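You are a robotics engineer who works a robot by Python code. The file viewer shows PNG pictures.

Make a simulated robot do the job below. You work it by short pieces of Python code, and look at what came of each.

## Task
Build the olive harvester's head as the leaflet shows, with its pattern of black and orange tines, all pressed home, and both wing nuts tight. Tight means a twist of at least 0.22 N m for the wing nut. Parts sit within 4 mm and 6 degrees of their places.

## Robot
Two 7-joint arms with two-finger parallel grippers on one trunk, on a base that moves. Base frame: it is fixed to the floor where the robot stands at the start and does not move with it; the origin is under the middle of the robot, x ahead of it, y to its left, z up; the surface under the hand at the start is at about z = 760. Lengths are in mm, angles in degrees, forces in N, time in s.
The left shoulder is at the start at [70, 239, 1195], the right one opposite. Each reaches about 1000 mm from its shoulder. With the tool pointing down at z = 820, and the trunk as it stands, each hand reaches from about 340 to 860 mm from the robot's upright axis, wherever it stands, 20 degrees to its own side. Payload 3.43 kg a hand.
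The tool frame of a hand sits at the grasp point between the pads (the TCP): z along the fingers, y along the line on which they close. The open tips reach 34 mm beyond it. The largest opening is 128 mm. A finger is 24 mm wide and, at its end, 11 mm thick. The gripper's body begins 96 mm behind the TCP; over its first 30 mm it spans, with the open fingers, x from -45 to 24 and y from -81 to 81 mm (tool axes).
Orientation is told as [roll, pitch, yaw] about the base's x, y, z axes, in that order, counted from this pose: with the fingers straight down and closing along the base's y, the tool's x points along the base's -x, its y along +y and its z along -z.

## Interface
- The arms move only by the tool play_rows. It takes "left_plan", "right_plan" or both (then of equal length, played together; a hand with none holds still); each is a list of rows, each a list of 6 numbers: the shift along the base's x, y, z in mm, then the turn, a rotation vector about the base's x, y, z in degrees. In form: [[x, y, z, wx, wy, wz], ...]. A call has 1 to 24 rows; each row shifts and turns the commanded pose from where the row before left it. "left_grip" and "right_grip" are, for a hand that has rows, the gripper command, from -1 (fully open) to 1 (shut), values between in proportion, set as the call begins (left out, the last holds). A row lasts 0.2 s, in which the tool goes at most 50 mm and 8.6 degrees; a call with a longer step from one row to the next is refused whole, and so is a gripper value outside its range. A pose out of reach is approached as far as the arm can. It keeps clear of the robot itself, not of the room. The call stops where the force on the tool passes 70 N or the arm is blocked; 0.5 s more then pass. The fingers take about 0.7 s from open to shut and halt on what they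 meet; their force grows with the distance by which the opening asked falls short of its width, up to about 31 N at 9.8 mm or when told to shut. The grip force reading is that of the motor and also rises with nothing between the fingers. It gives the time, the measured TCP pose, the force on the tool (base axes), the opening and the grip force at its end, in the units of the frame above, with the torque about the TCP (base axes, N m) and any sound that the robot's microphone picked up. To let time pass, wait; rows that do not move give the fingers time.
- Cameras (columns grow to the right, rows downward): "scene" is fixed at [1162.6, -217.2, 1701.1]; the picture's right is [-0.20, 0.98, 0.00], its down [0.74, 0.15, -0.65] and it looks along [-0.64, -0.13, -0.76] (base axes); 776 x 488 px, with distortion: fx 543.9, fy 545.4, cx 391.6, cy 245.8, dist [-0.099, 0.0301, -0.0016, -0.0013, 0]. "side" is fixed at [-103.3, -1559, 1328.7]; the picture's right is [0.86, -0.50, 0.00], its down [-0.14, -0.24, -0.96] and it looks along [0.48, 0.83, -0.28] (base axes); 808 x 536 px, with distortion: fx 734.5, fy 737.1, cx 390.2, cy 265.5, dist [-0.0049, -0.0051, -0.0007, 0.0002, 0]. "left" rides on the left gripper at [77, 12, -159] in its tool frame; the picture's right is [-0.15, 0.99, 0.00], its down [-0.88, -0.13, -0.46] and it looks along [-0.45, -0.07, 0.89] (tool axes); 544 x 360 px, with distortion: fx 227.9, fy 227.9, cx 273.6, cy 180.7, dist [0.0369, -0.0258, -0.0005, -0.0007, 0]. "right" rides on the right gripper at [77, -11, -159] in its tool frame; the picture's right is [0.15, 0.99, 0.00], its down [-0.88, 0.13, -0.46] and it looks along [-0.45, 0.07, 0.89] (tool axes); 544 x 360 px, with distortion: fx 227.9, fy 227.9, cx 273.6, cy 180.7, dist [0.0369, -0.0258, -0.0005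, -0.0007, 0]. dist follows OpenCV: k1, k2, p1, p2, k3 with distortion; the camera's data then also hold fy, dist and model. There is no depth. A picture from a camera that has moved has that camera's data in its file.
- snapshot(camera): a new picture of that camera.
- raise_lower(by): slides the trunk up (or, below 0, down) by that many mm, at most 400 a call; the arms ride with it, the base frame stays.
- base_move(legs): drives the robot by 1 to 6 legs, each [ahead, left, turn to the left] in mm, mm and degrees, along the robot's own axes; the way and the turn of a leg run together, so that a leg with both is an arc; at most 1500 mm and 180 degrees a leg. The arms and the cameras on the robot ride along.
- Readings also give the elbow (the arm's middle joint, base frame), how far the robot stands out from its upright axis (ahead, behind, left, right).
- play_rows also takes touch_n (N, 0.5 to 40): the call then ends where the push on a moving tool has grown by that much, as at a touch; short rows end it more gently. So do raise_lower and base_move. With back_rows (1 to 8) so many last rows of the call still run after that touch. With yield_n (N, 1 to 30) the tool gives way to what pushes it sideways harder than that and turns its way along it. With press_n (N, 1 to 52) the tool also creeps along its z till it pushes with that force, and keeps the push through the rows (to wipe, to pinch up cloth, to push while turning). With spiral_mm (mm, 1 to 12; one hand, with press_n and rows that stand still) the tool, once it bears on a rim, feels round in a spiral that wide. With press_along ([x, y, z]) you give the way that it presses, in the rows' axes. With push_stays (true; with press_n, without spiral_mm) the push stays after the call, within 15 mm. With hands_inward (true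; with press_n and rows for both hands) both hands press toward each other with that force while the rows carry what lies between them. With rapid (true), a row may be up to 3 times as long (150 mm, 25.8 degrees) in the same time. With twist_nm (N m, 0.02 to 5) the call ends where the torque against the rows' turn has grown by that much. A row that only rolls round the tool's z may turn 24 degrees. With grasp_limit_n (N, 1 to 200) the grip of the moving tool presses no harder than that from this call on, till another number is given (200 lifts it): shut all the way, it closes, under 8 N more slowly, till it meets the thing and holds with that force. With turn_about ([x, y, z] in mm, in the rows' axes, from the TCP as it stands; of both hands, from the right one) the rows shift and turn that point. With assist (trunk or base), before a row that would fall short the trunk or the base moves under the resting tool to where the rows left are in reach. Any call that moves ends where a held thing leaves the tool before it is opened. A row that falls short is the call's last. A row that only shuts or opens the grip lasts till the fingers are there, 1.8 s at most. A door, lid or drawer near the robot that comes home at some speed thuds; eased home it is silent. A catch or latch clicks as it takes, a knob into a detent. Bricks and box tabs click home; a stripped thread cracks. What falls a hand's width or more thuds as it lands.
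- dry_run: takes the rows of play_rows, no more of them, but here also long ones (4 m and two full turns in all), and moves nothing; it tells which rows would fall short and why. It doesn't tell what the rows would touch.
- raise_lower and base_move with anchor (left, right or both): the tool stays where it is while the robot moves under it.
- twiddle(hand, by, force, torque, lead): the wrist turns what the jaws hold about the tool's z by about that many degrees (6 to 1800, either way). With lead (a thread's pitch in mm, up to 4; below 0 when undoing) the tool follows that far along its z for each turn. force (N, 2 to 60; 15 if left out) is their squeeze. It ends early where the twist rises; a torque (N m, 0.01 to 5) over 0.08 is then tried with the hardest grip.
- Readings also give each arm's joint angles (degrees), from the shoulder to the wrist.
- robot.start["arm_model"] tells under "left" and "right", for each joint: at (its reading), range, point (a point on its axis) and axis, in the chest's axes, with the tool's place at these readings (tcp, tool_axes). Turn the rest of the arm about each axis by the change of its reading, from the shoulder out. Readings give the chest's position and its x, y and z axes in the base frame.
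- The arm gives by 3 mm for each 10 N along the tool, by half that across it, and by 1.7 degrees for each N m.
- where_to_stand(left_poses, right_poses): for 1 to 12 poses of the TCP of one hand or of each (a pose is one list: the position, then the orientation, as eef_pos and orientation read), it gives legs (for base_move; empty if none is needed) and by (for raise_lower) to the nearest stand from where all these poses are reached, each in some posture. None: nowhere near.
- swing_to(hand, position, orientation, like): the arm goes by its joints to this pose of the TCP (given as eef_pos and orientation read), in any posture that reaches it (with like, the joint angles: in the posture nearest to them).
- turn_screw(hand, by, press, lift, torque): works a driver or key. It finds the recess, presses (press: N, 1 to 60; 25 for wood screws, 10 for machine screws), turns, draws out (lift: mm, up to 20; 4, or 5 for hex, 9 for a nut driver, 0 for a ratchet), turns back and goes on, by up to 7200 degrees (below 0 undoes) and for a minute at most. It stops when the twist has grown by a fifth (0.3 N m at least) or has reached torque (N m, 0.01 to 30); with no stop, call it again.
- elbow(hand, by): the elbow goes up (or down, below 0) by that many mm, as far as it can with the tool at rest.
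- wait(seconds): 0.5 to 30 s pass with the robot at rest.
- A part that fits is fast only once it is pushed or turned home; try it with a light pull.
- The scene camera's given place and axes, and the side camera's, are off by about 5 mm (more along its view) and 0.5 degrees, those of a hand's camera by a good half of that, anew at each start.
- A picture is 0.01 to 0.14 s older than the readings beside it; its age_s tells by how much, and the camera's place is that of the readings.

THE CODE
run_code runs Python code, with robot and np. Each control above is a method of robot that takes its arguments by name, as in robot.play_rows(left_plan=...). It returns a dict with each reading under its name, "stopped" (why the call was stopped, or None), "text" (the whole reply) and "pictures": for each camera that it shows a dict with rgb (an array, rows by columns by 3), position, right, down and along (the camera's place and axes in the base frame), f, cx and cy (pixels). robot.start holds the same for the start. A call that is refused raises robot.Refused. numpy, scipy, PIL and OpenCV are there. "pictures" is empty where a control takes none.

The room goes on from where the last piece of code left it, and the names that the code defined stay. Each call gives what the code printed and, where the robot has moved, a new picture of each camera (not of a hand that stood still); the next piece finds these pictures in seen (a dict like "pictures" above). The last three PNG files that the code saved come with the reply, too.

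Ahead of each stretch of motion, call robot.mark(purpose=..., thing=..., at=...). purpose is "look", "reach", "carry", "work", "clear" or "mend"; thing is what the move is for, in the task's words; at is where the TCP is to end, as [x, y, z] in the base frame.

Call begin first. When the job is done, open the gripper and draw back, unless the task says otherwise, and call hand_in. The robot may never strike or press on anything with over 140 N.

Request:
begin()

```text
The code runs in /workdir/runs/start0.
clock: 0.0
left_eef_pos: [635.0, -41.1, 1198.7]
left_orientation: [0.2, 0.2, 0.0]
left_contact_force: [0.1, -0.6, -0.2]
left_torque: [0.01, 0.01, 0.01]
left_gripper_width: 127.9
left_grasp_force: 0.1
left_joint angles: [105.2, 4.4, -74.9, 68.7, -81.2, 110.3, -112.1]
left_elbow: [483.4, 241.3, 1314.9]
right_eef_pos: [368.8, -476.7, 1124.5]
right_orientation: [0.1, 0.0, -0.1]
right_contact_force: [0.0, -0.3, -0.6]
right_torque: [0.0, 0.0, 0.01]
right_gripper_width: 128.1
right_grasp_force: 0.1
right_joint angles: [11.8, 117.5, -2.8, 126.2, 117.6, -82.1, 30.7]
right_elbow: [60.1, -620.1, 1395.7]
trunk travel left (down, up): [-675.0, 265.0]
robot x, y, heading: [0.0, -0.7, 0.0]
stands out: [686.0, 299.0, 318.0, 710.0]
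chest position: [5.2, -1.9, 1194.6]
chest axes: [[1.0, 0.0, -0.0033], [0.0, 1.0, 0.002], [0.0033, -0.002, 1.0]]
at 0 s; pictures: scene, right, left, side
```

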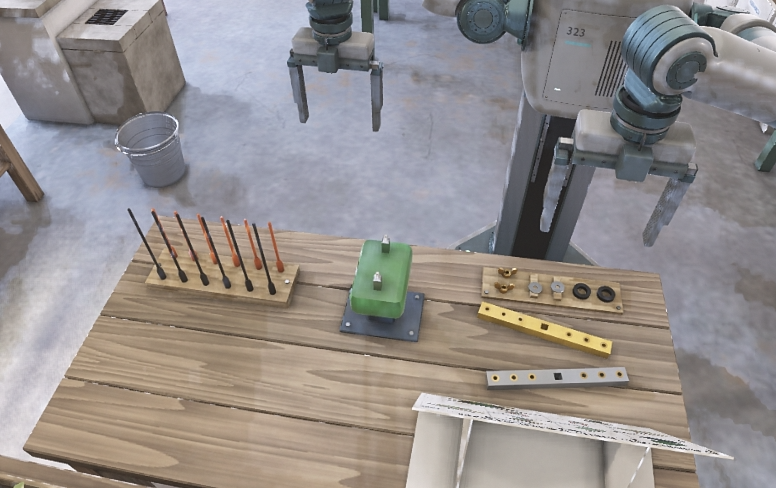

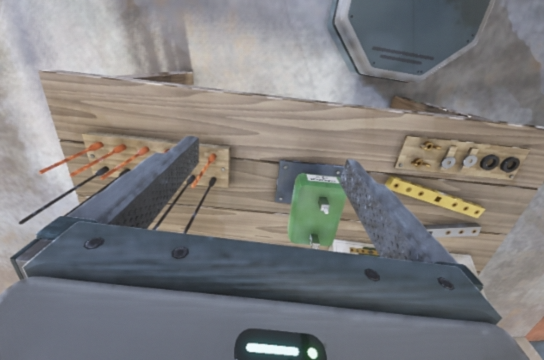

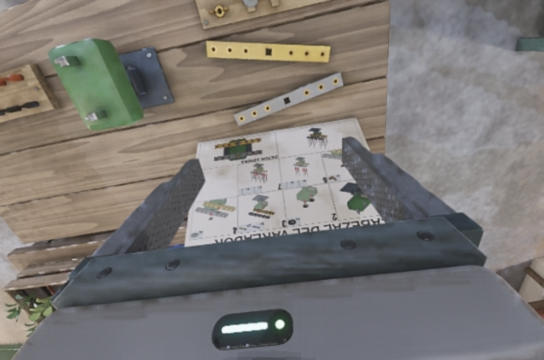

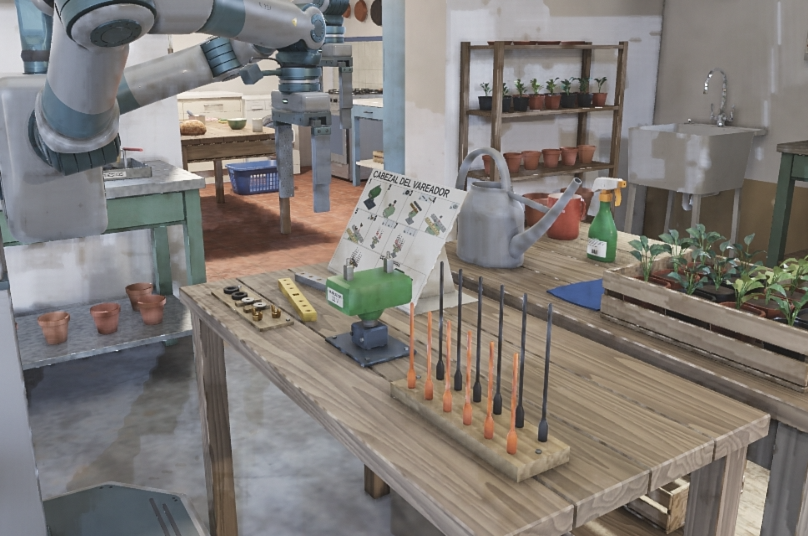

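```python
import numpy as np, cv2, json, os
from PIL import Image
print(robot.start.keys())
for k,v in robot.start['pictures'].items():
    print(k,{a:(b if a!='rgb' else b.shape) for a,b in v.items()})
print(robot.start['arm_model'])
def crop(p,x0,y0,x1,y1,s,name,rot=0):
    im=Image.fromarray(p['rgb'] if isinstance(p,dict) else p).crop((x0,y0,x1,y1))
    im=im.resize((int((x1-x0)*s),int((y1-y0)*s)),Image.BICUBIC)
    if rot: im=im.rotate(rot,expand=True)
    im.save(name)
P=robot.start['pictures']
crop(P['left'],170,100,400,260,5,'a.png',180)
crop(P['side'],310,160,480,320,6,'b.png')
crop(P['scene'],320,220,660,420,4,'c.png')
```

```text
dict_keys(['stopped', 'text', 'clock', 'left_eef_pos', 'left_orientation', 'left_contact_force', 'left_torque', 'left_gripper_width', 'left_grasp_force', 'left_joint angles', 'left_elbow', 'right_eef_pos', 'right_orientation', 'right_contact_force', 'right_torque', 'right_gripper_width', 'right_grasp_force', 'right_joint angles', 'right_elbow', 'trunk travel left (down, up)', 'robot x, y, heading', 'stands out', 'chest position', 'chest axes', 'pictures', 'arm_model'])
scene {'position': array([1162.6, -217.2, 1701.1]), 'right': array([-0.1961,  0.9806,  0.    ]), 'down': array([ 0.7445,  0.1489, -0.6508]), 'along': array([-0.6382, -0.1276, -0.7592]), 'f': 543.9, 'cx': 391.6, 'cy': 245.8, 'fy': 545.4, 'dist': array([-0.099 ,  0.0301, -0.0016, -0.0013,  0.    ]), 'model': 'radial', 'age_s': 0.111, 'rgb': (488, 776, 3)}
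right {'position': array([ 292.1, -488.9, 1283.4]), 'right': array([-0.1458,  0.9893,  0.0025]), 'down': array([0.8811, 0.1287, 0.4552]), 'along': array([ 0.45  ,  0.0686, -0.8904]), 'f': 227.9, 'cx': 273.6, 'cy': 180.7, 'fy': 227.9, 'dist': array([ 0.0369, -0.0258, -0.0005, -0.0007,  0.    ]), 'model': 'radial', 'age_s': 0.097, 'rgb': (360, 544, 3)}
left {'position': array([ 557.8,  -28.4, 1357.4]), 'right': array([1.460e-01, 9.893e-01, 4.000e-04]), 'down': array([ 0.8814, -0.1303,  0.454 ]), 'along': array([ 0.4492, -0.066 , -0.891 ]), 'f': 227.9, 'cx': 273.6, 'cy': 180.7, 'fy': 227.9, 'dist': array([ 0.0369, -0.0258, -0.0005, -0.0007,  0.    ]), 'model': 'radial', 'age_s': 0.103, 'rgb': (360, 544, 3)}
side {'position': array([ -103.3, -1559. ,  1328.7]), 'right': array([ 0.8635, -0.5044,  0.    ]), 'down': array([-0.1409, -0.2412, -0.9602]), 'along': array([ 0.4843,  0.8291, -0.2793]), 'f': 734.5, 'cx': 390.2, 'cy': 265.5, 'fy': 737.1, 'dist': array([-0.0049, -0.0051, -0.0007,  0.0002,  0.    ]), 'model': 'radial', 'age_s': 0.11, 'rgb': (536, 808, 3)}
{'left': {'at': [105.18, 4.42, -74.86, 68.75, -81.22, 110.25, -112.09], 'range': [[-66.0, 170.0], [-23.0, 147.0], [-147.0, 147.0], [2.0, 144.0], [-164.0, 164.0], [-115.0, 115.0], [-172.0, 172.0]], 'point': [[66.0, 165.7, 0.3], [66.0, 241.8, 0.1], [189.6, 251.8, 34.1], [477.9, 243.7, 122.2], [544.9, 163.9, 164.8], [625.2, -34.9, 245.0], [625.5, -35.1, 190.0]], 'axis': [[0.0, -1.0, 0.002], [-0.2651, 0.0019, 0.9642], [-0.9613, -0.0775, -0.2642], [0.2753, -0.2623, -0.9249], [-0.3507, 0.8684, -0.3506], [0.9266, 0.376, 0.0042], [-0.0057, 0.0029, 1.0]], 'slides': [False, False, False, False, False, False, False], 'tcp': [626.6, -35.6, 9.0], 'tool_axes': [[-1.0, 0.0, -0.0057], [0.0, 1.0, -0.0029], [0.0057, -0.0029, -1.0]]}, 'right':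 {'at': [11.79, 117.48, -2.8, 126.18, 117.57, -82.09, 30.69], 'range': [[-66.0, 170.0], [-23.0, 147.0], [-147.0, 147.0], [2.0, 144.0], [-164.0, 164.0], [-115.0, 115.0], [-172.0, 172.0]], 'point': [[66.0, -160.9, 0.9], [66.0, -237.1, 1.1], [53.7, -351.0, 59.3], [57.2, -617.4, 200.6], [165.4, -586.8, 201.2], [360.6, -471.2, 170.5], [360.9, -471.3, 115.5]], 'axis': [[0.0, -1.0, 0.002], [-0.9782, -0.0004, -0.2077], [-0.0958, -0.8863, 0.4532], [-0.1362, 0.4627, 0.876], [0.8525, 0.5052, -0.1343], [0.5105, -0.8599, 0.0053], [0.0056, -0.0028, -1.0]], 'slides': [False, False, False, False, False, False, False], 'tcp': [361.9, -471.8, -65.5], 'tool_axes': [[-1.0, 0.0, -0.0056], [0.0, 1.0, -0.0028], [0.0056, -0.0028, -1.0]]}}
at 0 s; pictures: a.png, b.png, c.png
```

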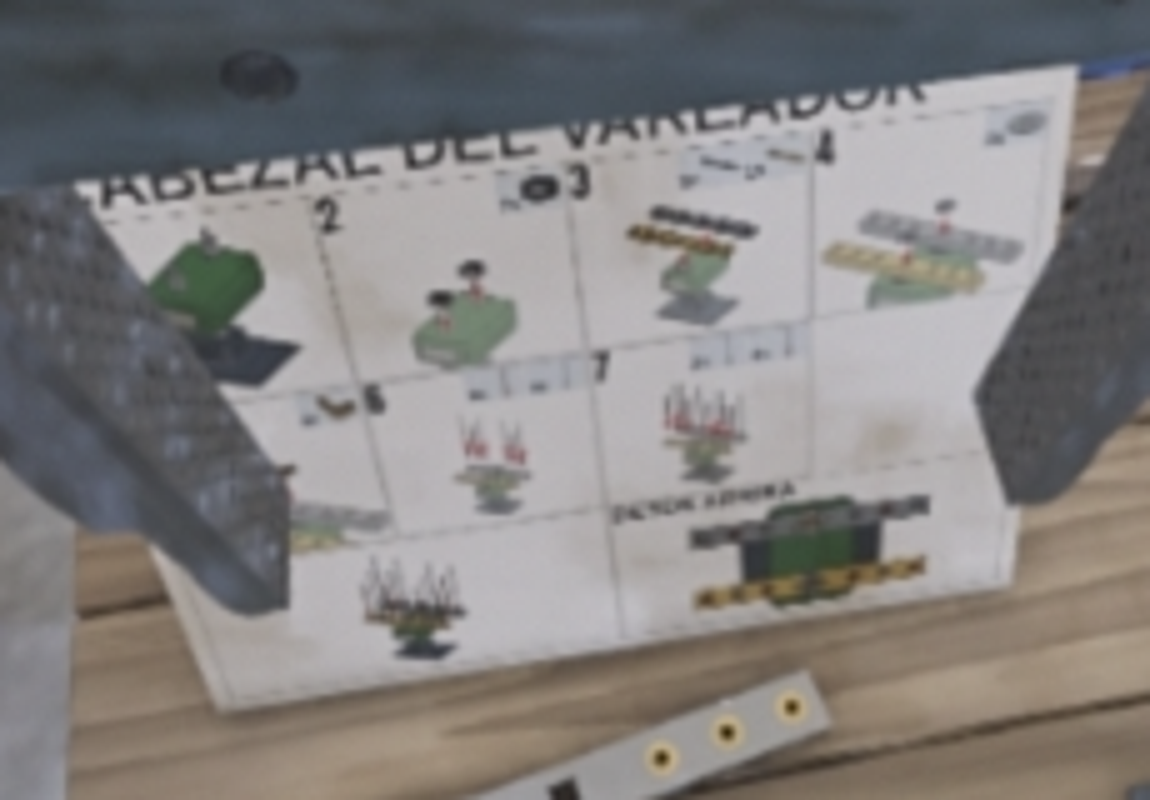

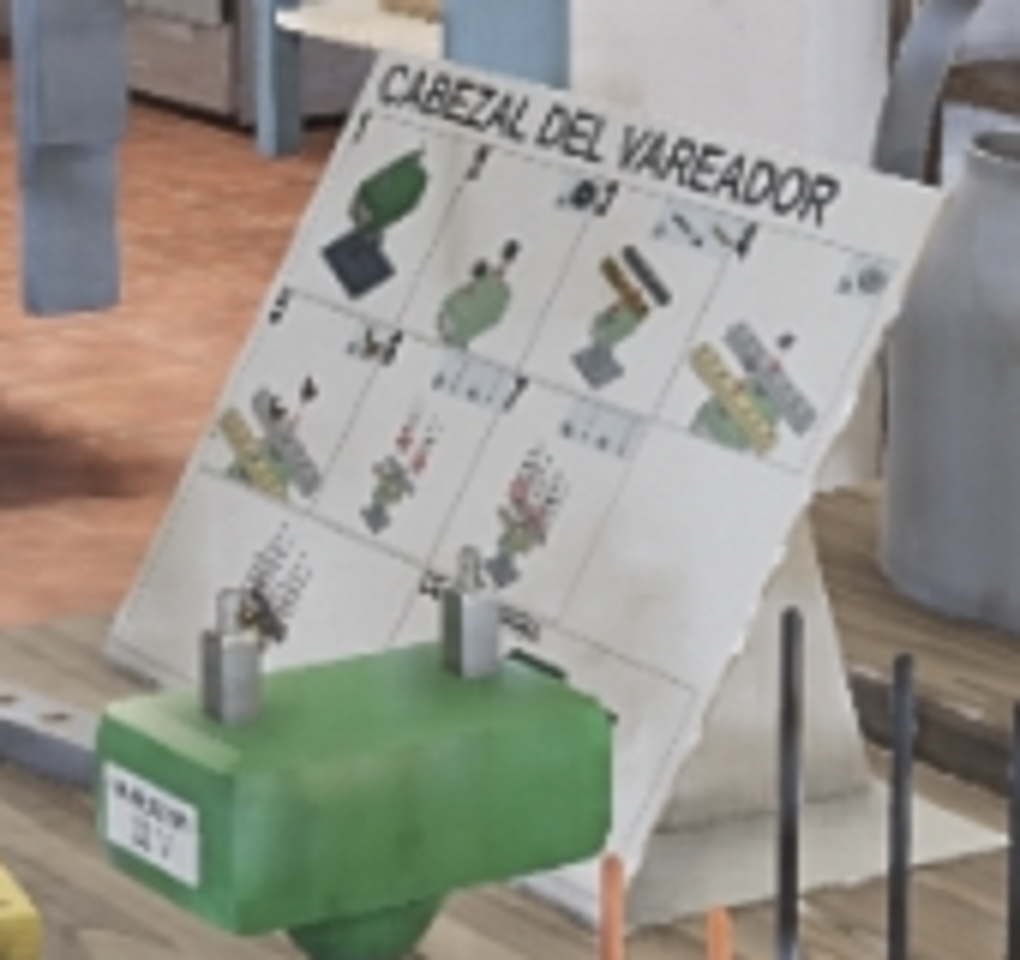

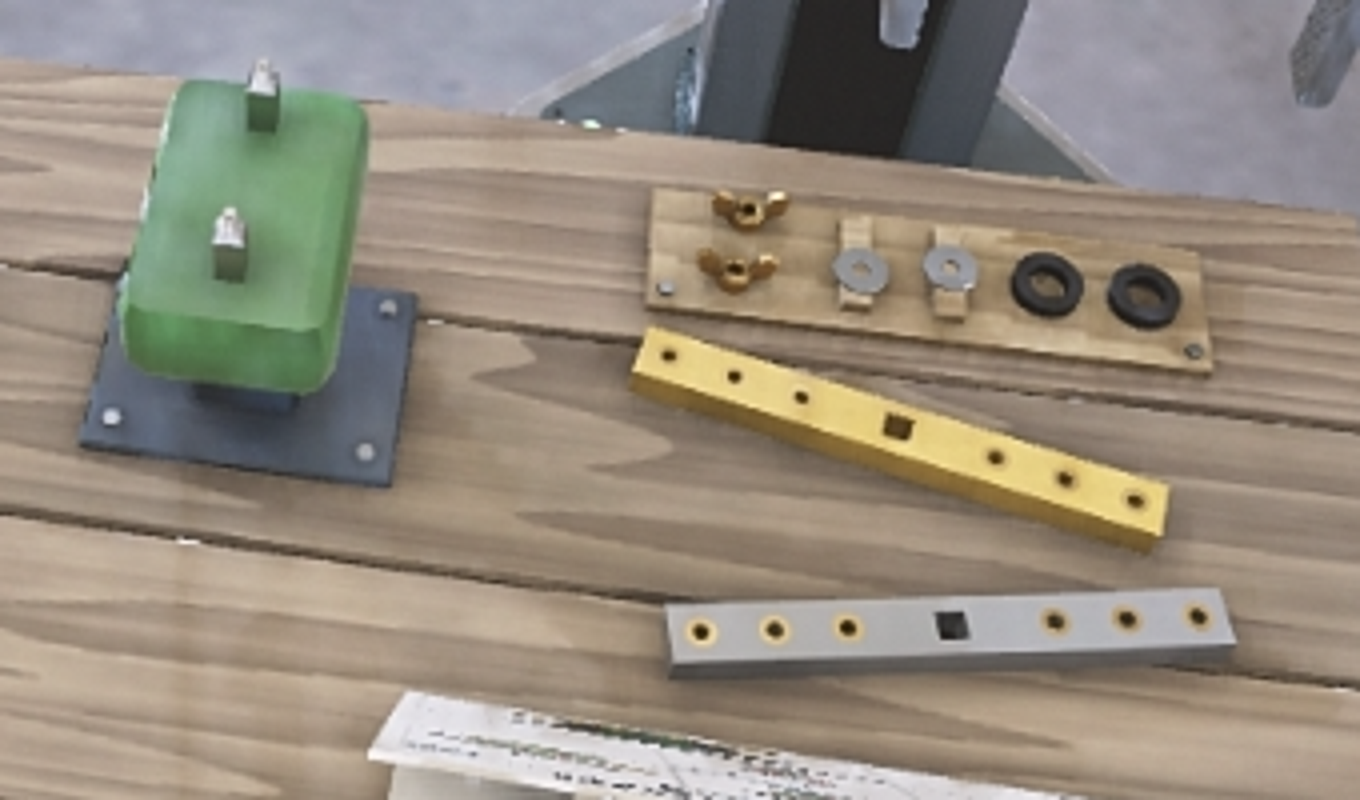

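```python
from scipy.spatial.transform import Rotation as Rot
def Kd(p):
    return np.array([[p['f'],0,p['cx']],[0,p.get('fy',p['f']),p['cy']],[0,0,1.]]), np.array(p['dist'],float)
def Rc(p):
    R=np.array([p['right'],p['down'],p['along']],float)
    u,s,vt=np.linalg.svd(R); return u@vt
def ray(p,uv):
    K,d=Kd(p)
    xy=cv2.undistortPointsIter(np.array(uv,float).reshape(-1,1,2),K,d,None,None,(cv2.TERM_CRITERIA_COUNT|cv2.TERM_CRITERIA_EPS,50,1e-10)).reshape(-1,2)
    v=np.c_[xy,np.ones(len(xy))]@Rc(p)
    v/=np.linalg.norm(v,axis=1)[:,None]
    return v if np.ndim(uv)>1 else v[0]
def proj(p,X):
    K,d=Kd(p); X=np.array(X,float)
    Y=(X.reshape(-1,3)-p['position'])@Rc(p).T
    uv=cv2.projectPoints(Y,np.zeros(3),np.zeros(3),K,d)[0].reshape(-1,2)
    return uv if X.ndim>1 else uv[0]
def onz(p,uv,z):
    v=ray(p,uv); t=(z-p['position'][2])/v[...,2]
    return p['position']+v*np.asarray(t)[...,None]
def tri(obs):
    A=np.zeros((3,3));b=np.zeros(3)
    for p,uv in obs:
        v=ray(p,uv);M=np.eye(3)-np.outer(v,v);A+=M;b+=M@p['position']
    X=np.linalg.solve(A,b)
    return X,[round(float(np.linalg.norm(proj(p,X)-uv)),2) for p,uv in obs]
np.set_printoptions(precision=2,suppress=True,linewidth=160)
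from PIL import ImageDraw
def zoom(p,x0,y0,x1,y1,s,name,step=10,pts=None,rot=False):
    # pixel centre coords: tick at integer coordinate (pixel centre)
    rgb=p['rgb'] if isinstance(p,dict) else p
    im=Image.fromarray(rgb).crop((x0,y0,x1,y1)).resize((int((x1-x0)*s),int((y1-y0)*s)),Image.BICUBIC)
    d=ImageDraw.Draw(im)
    for x in range((x0//step+1)*step,x1,step):
        X=(x-x0+.5)*s; d.line([X,0,X,8],fill=(255,255,0)); d.text((X+2,8),str(x),fill=(255,255,0))
    for y in range((y0//step+1)*step,y1,step):
        Y=(y-y0+.5)*s; d.line([0,Y,8,Y],fill=(255,255,0)); d.text((10,Y-5),str(y),fill=(255,255,0))
    if pts is not None:
        for u,v in pts:
            X=(u-x0+.5)*s;Y=(v-y0+.5)*s
            d.line([X-4,Y,X+4,Y],fill=(255,0,255));d.line([X,Y-4,X,Y+4],fill=(255,0,255))
    if name: im.save(name)
    return im
zoom(P['side'],200,240,430,380,6,'a.png')
zoom(P['side'],380,250,590,490,5,'b.png')
zoom(P['scene'],115,195,315,315,7,'c.png')
```

```text
at 0 s; pictures: a.png, b.png, c.png
```

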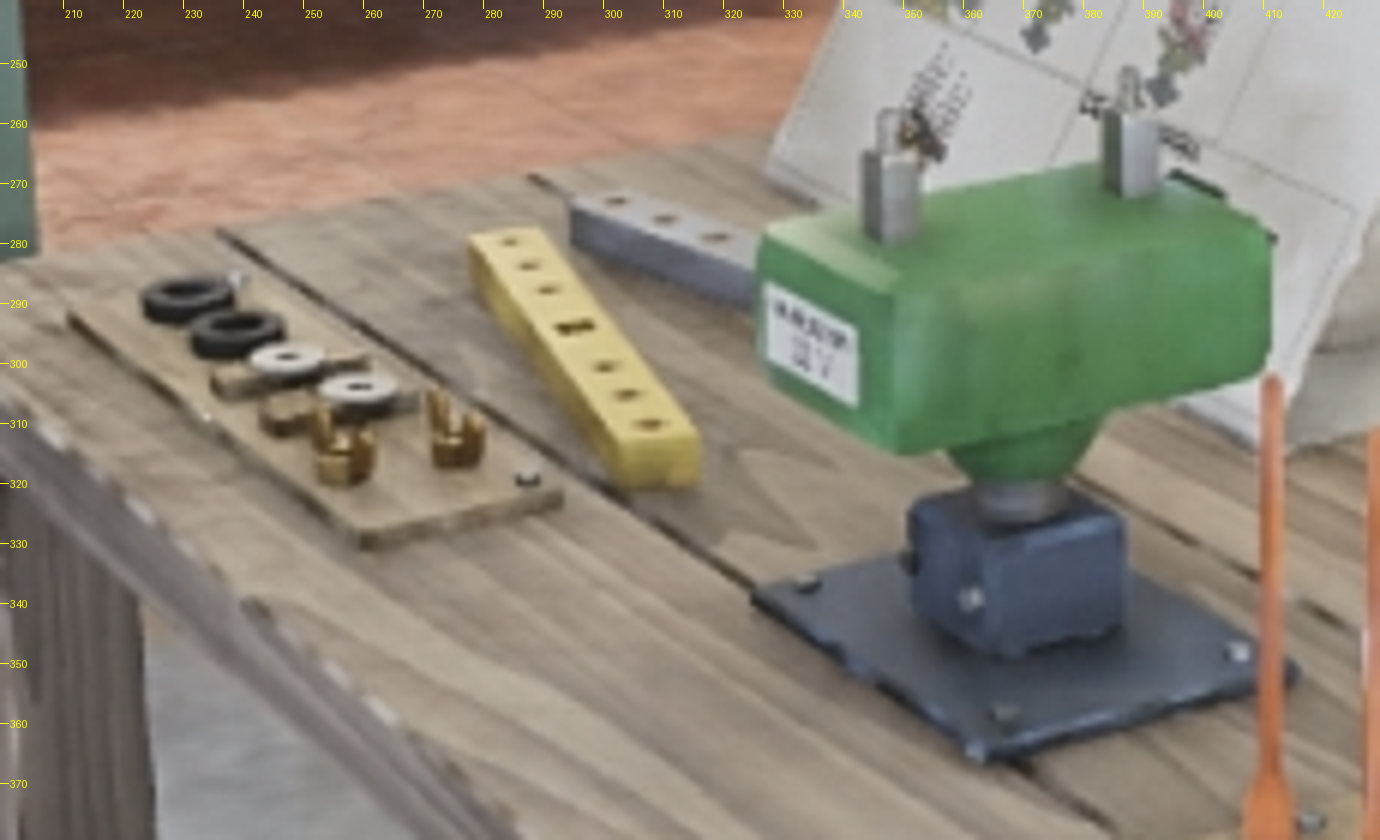

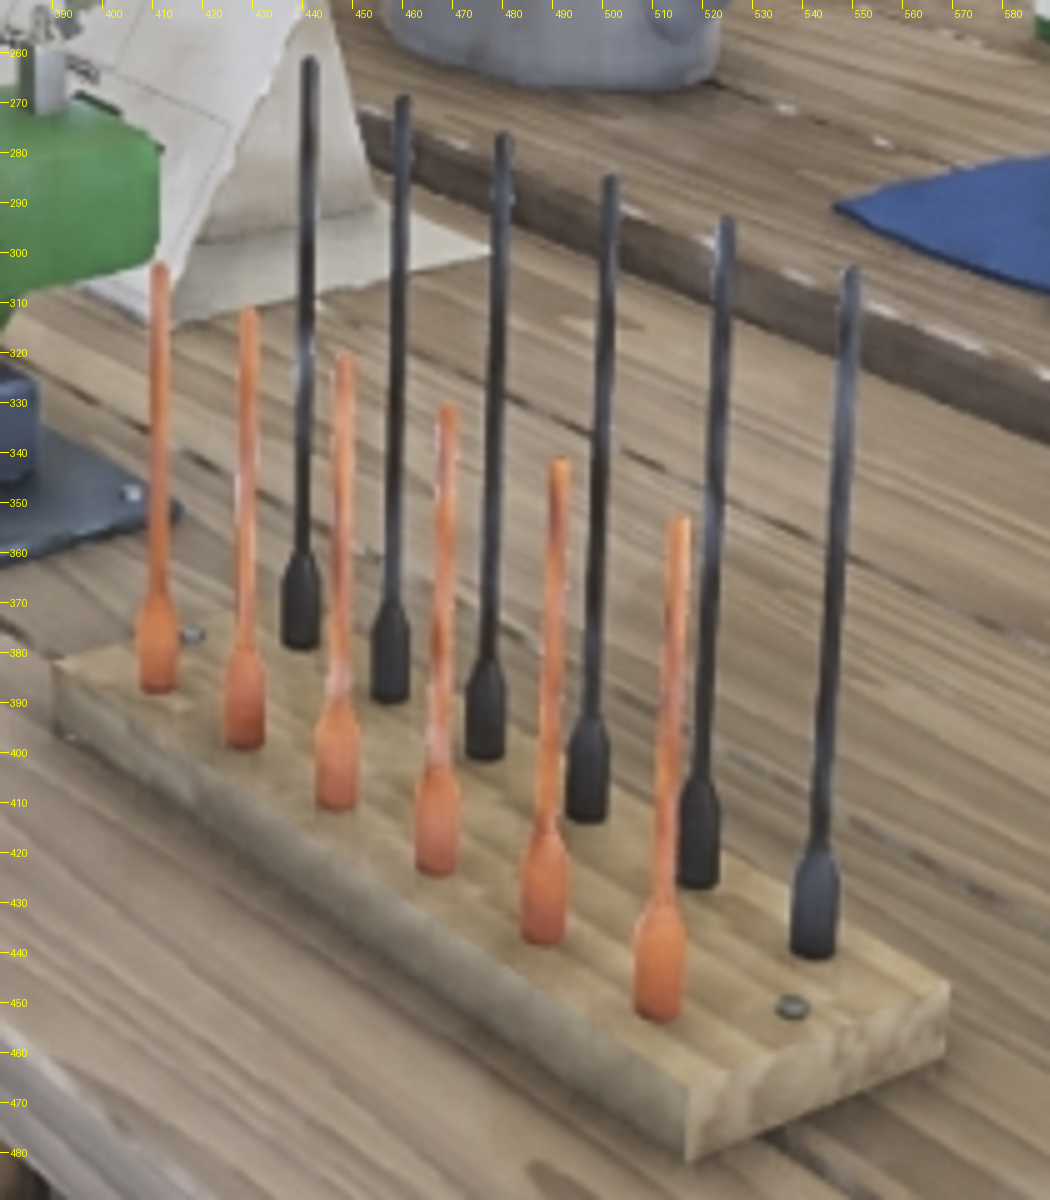

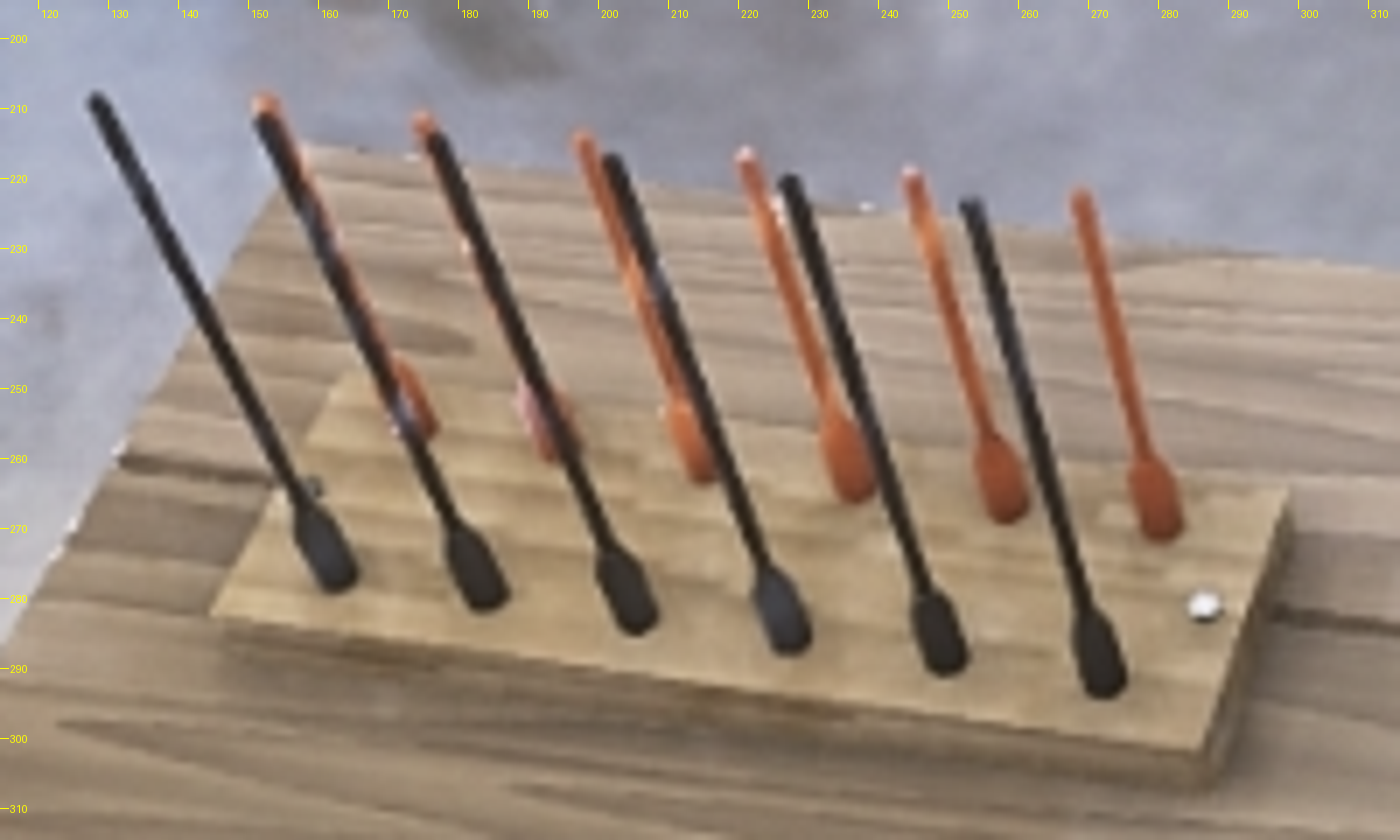

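```python
S,D,L0,R0=P['scene'],P['side'],P['left'],P['right']
def zc(x,y,x0,y0,s): return (x0+x/s-.5,y0+y/s-.5)
sc=lambda x,y: zc(x,y,115,195,7)
sd=lambda x,y: zc(x,y,380,250,5)
bt_s=[(96,101),(264,120),(435,142),(611,162),(790,183),(972,207)]
bt_d=[(850,272),(726,222),(610,181),(504,138),(403,101),(310,63)]
ot_s=[(265,102),(422,121),(583,138),(746,157),(912,177),(1081,197)]
ot_d=[(680,521),(561,463),(449,409),(345,359),(249,312),(161,268)]
bb_s=[(338,575),(487,592),(637,615),(790,636),(946,656),(1104,679)]
bb_d=[(813,951),(698,881),(586,817),(484,754),(390,697),(300,644)]
for nm,a,b in [('bt',bt_s,bt_d),('ot',ot_s,ot_d),('bb',bb_s,bb_d)]:
    for u,v in zip(a,b): print(nm,*tri([(S,sc(*u)),(D,sd(*v))]))
s2=lambda x,y: zc(x,y,320,220,4); d2=lambda x,y: zc(x,y,200,240,6)
for nm,u,v in [('post near',(263,66),(890,112)),('post far',(229,214),(1129,70)),('ring1',(1046,280),(237,320)),('ring2',(1144,291),(188,289)),('wash1',(861,268),(359,387)),('wash2',(950,266),(288,357)),('nut1',(749,209),(345,452)),('nut2',(735,269),(458,435)),('ysq',(899,427),(574,327)),('y1',(669,356),(648,425)),('y6',(1135,500),(509,242)),('g6',(1197,617),(617,201)),('screw',(666,288),(527,476)),('plate screw',(112,416),(1238,651)),('plate screw2',(388,307),(806,581))]:
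    print(nm,*tri([(S,s2(*u)),(D,d2(*v))]))
zoom(S,400,380,750,488,4,'a.png')
zoom(R0,260,120,544,270,5,'b.png')
zoom(L0,30,0,400,150,4,'c.png')
```

```text
bt [ 575.26 -835.65  991.98] [0.4, 0.52]
bt [ 573.2  -785.92  992.64] [0.21, 0.26]
bt [ 570.56 -736.92  991.82] [0.12, 0.14]
bt [ 568.53 -687.22  992.34] [0.17, 0.19]
bt [ 565.7  -637.98  991.97] [0.38, 0.43]
bt [ 564.13 -587.98  992.3 ] [0.7, 0.75]
ot [ 515.81 -838.58  931.32] [0.41, 0.6]
ot [ 513.71 -789.09  931.38] [0.22, 0.31]
ot [ 510.87 -739.62  931.64] [0.06, 0.08]
ot [ 508.3  -690.17  931.7 ] [0.21, 0.26]
ot [ 506.04 -640.61  931.78] [0.43, 0.52]
ot [ 504.02 -591.12  931.96] [0.49, 0.58]
bb [ 574.36 -838.39  782.79] [0.69, 0.99]
bb [ 571.59 -789.22  783.44] [0.83, 1.14]
bb [ 569.21 -739.37  782.99] [0.31, 0.42]
bb [ 567.13 -689.47  783.66] [0.07, 0.09]
bb [ 564.74 -640.04  783.98] [0.05, 0.06]
bb [ 562.5  -590.26  783.77] [0.25, 0.3]
post near [ 507.49 -358.36  950.48] [1.51, 1.47]
post far [ 596.45 -355.23  951.8 ] [1.31, 1.16]
ring1 [423.36  47.41 778.21] [1.78, 1.6]
ring2 [420.38  99.62 777.16] [1.56, 1.37]
wash1 [436.07 -51.5  778.72] [1.21, 1.13]
wash2 [425.12  -4.24 778.42] [1.31, 1.21]
nut1 [ 407.31 -112.87  777.58] [1.02, 1.02]
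nut2 [ 449.29 -117.64  777.96] [1.1, 1.06]
ysq [533.27 -29.6  780.02] [1.25, 1.06]
y1 [ 512.24 -147.29  779.65] [1.22, 1.13]
y6 [554.16  87.47 779.92] [1.28, 1.01]
g6 [614.89 114.03 781.53] [1.38, 1.02]
screw [ 462.39 -151.78  770.27] [1.33, 1.3]
plate screw [ 598.82 -419.66  771.18] [0.5, 0.51]
plate screw2 [ 504.25 -294.34  770.89] [0.96, 0.98]
at 0 s; pictures: a.png, b.png, c.png
```

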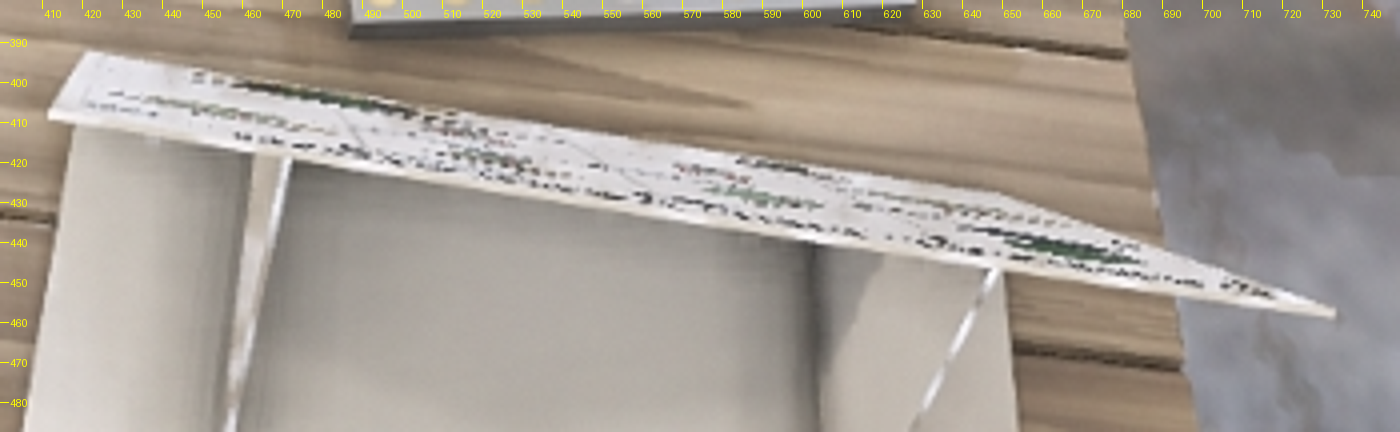

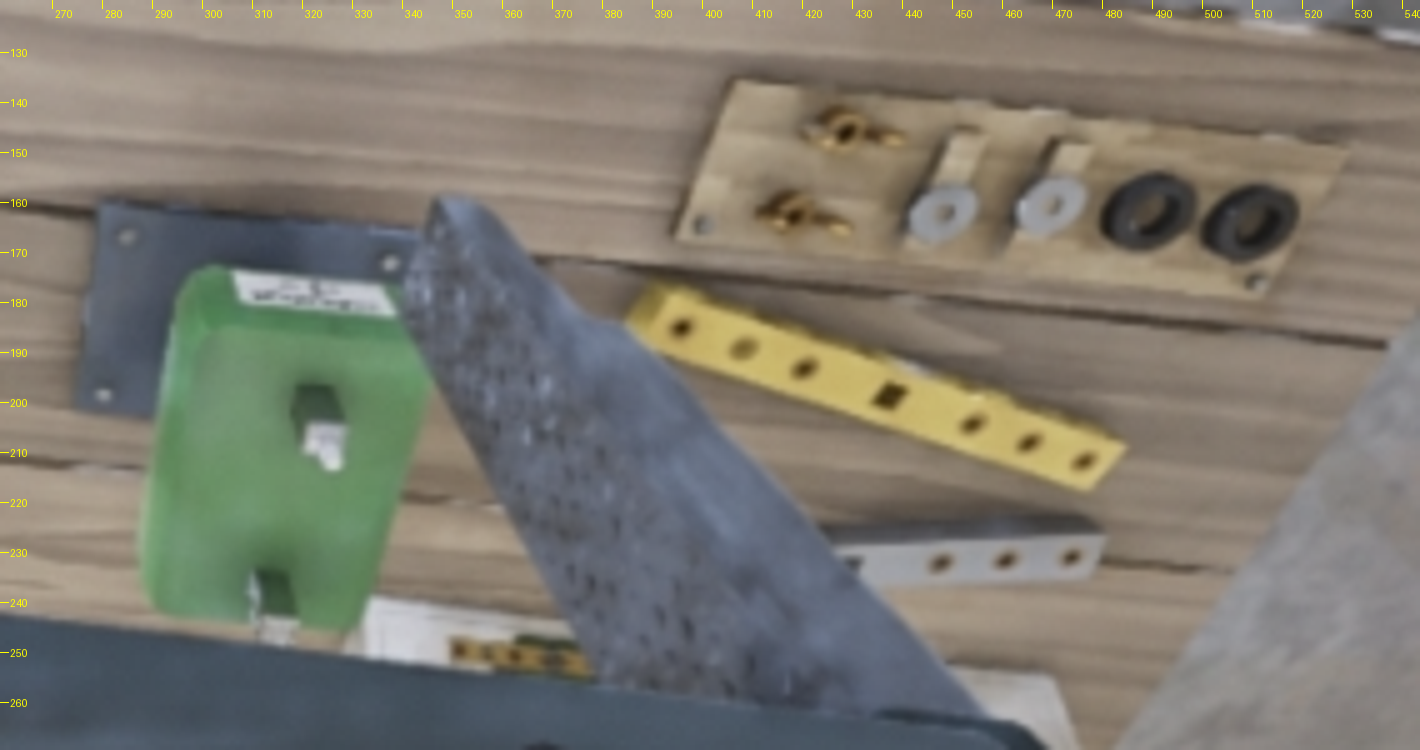

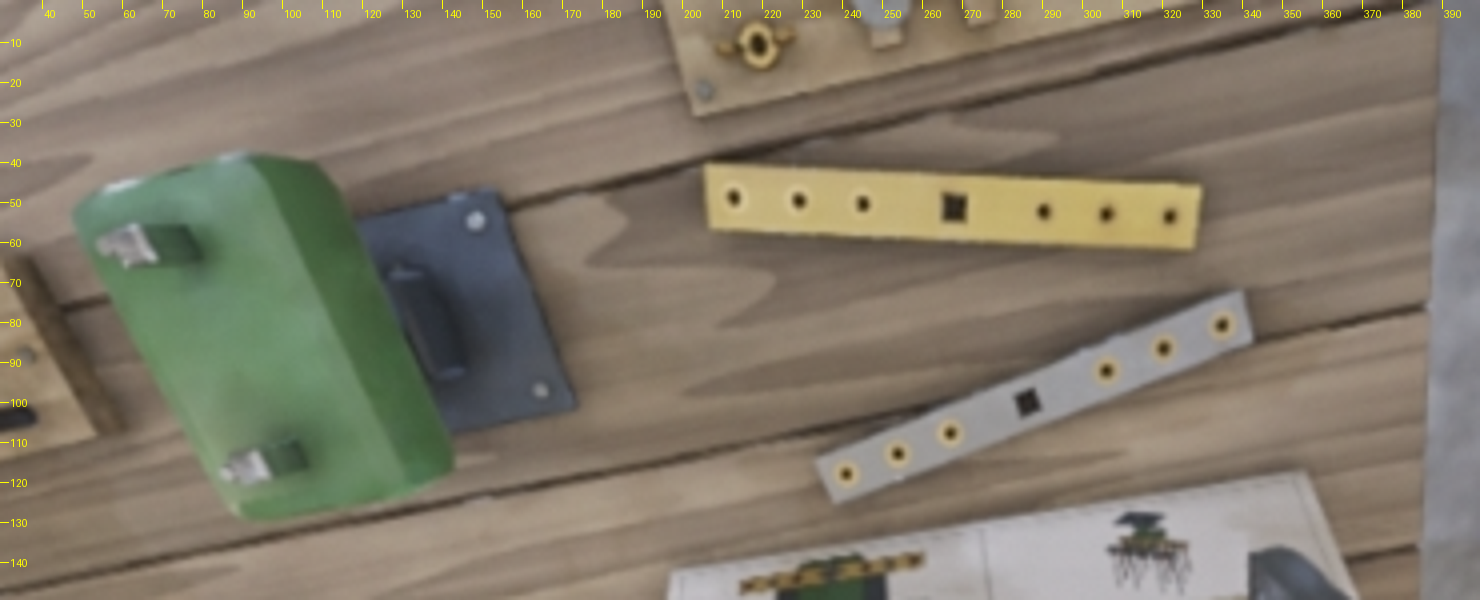

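```python
LB=[tri([(S,(648,427)),(L0,(355.3,117.2)),(D,(327,267))]), tri([(S,(421,392)),(L0,(196.8,141.8))]), tri([(S,(412,408)),(L0,(184.5,246.5)),(D,(466.5,191))]), tri([(S,(733,457)),(D,(373,169))])]
for a in LB: print(a)
BL,BR,TR,TL=[a[0] for a in LB]
print(np.linalg.norm(BL-BR),np.linalg.norm(TL-TR),np.linalg.norm(TL-BL),np.linalg.norm(TR-BR))
n=np.cross(BR-BL,TL-BL); n/=np.linalg.norm(n); print(n)
def rectify(p,u0,u1,v0,v1,W,H,name=None):
    u,v=np.meshgrid(np.linspace(u0,u1,W),np.linspace(v0,v1,H))
    X=(TL*(1-u[...,None])+TR*u[...,None])*(1-v[...,None])+(BL*(1-u[...,None])+BR*u[...,None])*v[...,None]
    uv=proj(p,X.reshape(-1,3)).reshape(H,W,2).astype(np.float32)
    im=cv2.remap(p['rgb'],uv[...,0],uv[...,1],cv2.INTER_CUBIC)
    if name: Image.fromarray(im).save(name)
    return im
rectify(L0,0,1,0,1,1260,900,'a.png'); rectify(D,0,1,0,1,1260,900,'b.png');
```

```text
(array([707.73, 161.75, 771.11]), [2.21, 1.66, 1.17])
(array([ 712.57, -254.41,  764.91]), [2.08, 1.53])
(array([ 856.28, -248.78, 1021.36]), [4.26, 5.57, 4.32])
(array([ 854.62,  169.97, 1023.04]), [1.44, 0.69])
416.23628773499706 418.7615086925349 291.7447938920209 294.0242548851605
[-0.86 -0.02  0.5 ]
at 0 s; pictures: a.png, b.png
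```

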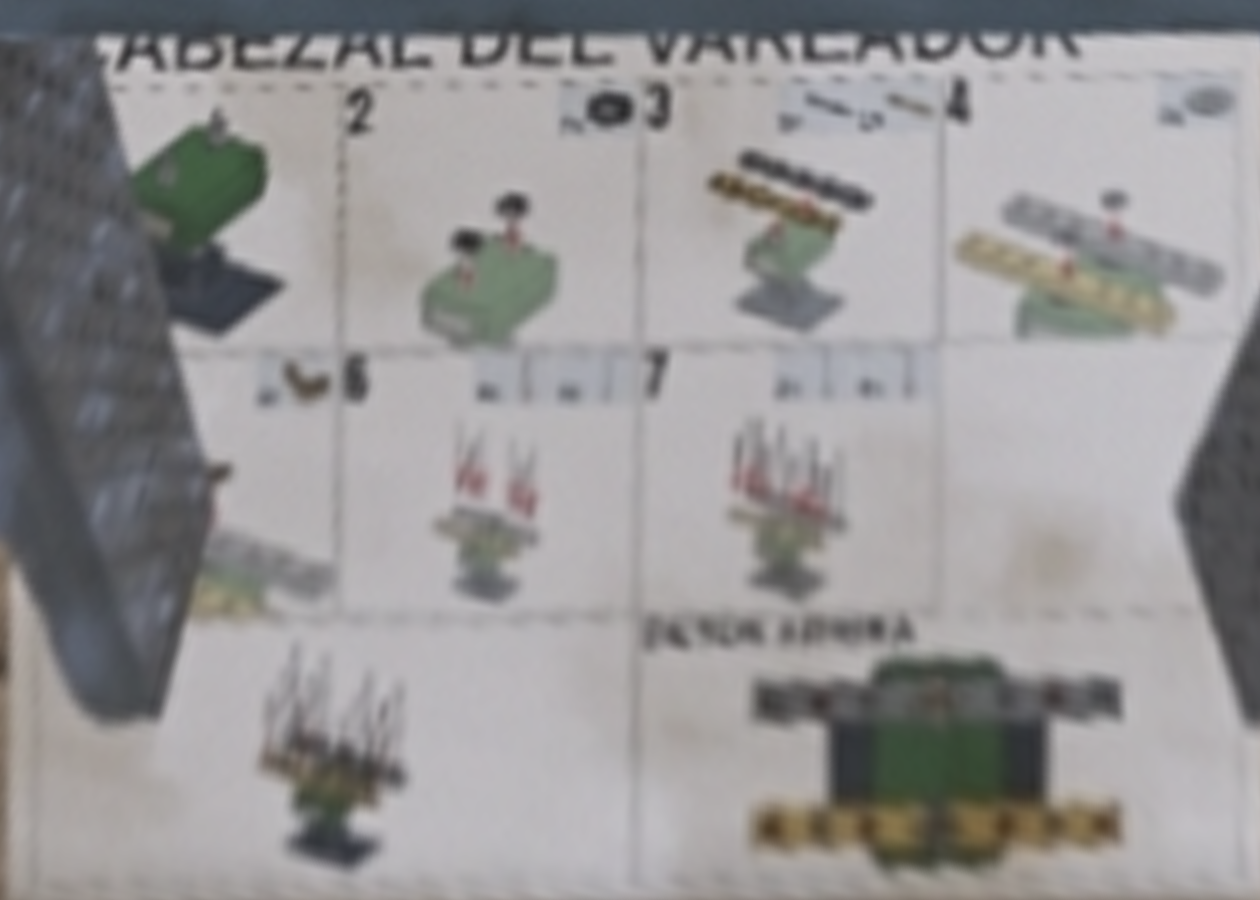

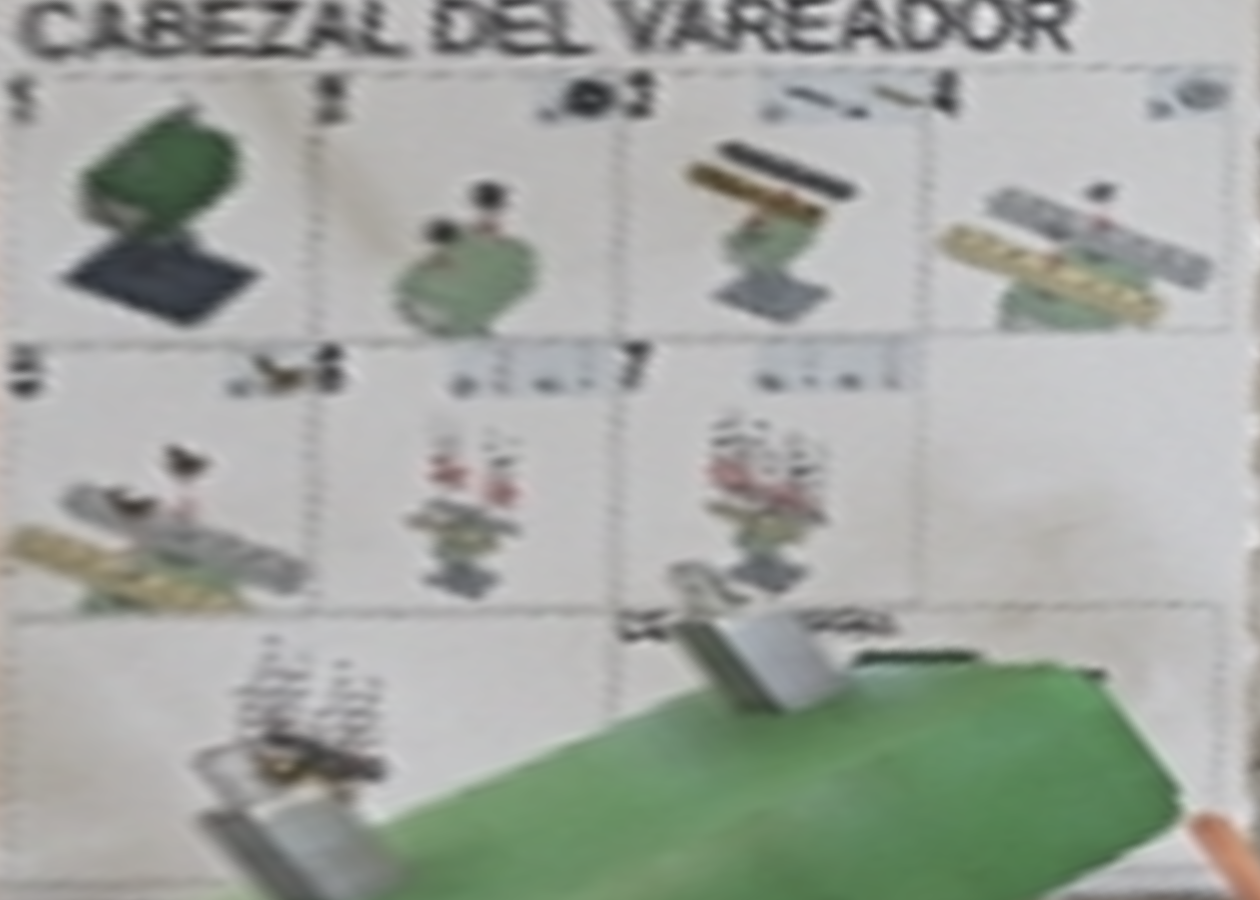

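```python
lp=[[420,100,800,0,0,90],[407,-113,800,0,0,90],[436,-50,800,0,0,0],[596,-355,1020,0,0,90],[596,-355,960,0,0,0],[507,-358,960,0,0,0],[630,0,800,0,0,80]]
rp=[[575,-838,905,0,0,-90],[504,-590,905,0,0,-90],[596,-236,1060,0,0,-90],[507,-240,1150,0,0,-90],[507,-478,1150,0,0,-90]]
print(robot.where_to_stand(left_poses=lp,right_poses=rp))
print(robot.where_to_stand(left_poses=lp))
print(robot.where_to_stand(right_poses=rp))
for uv in [(158,215),(660,273),(25,447),(455,248),(598,264)]: print(onz(S,uv,760))
print(onz(S,(160,180),0),onz(S,(455,248),150),onz(S,(598,264),150))
import inspect
print([m for m in dir(robot) if not m.startswith('_')])
```

```text
{'stopped': None, 'text': 'legs: [[75.0, -225.0, 0.0]]\nby: 0.0', 'legs': [[75.0, -225.0, 0.0]], 'by': 0.0, 'pictures': {}}
{'stopped': None, 'text': 'legs: [[75.0, -225.0, 0.0]]\nby: 0.0', 'legs': [[75.0, -225.0, 0.0]], 'by': 0.0, 'pictures': {}}
{'stopped': None, 'text': 'legs: [[75.0, -150.0, 0.0]]\nby: 0.0', 'legs': [[75.0, -150.0, 0.0]], 'by': 0.0, 'pictures': {}}
[ 386.97 -952.53  760.  ]
[332.7  230.05 760.  ]
[ 968.73 -928.23  760.  ]
[ 349.73 -232.64  760.  ]
[333.56  90.56 760.  ]
[ -450.58 -1645.25     0.  ] [-177.16 -242.64  150.  ] [-203.8   290.05  150.  ]
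['Refused', 'start']
at 0 s; pictures: scene, side
```

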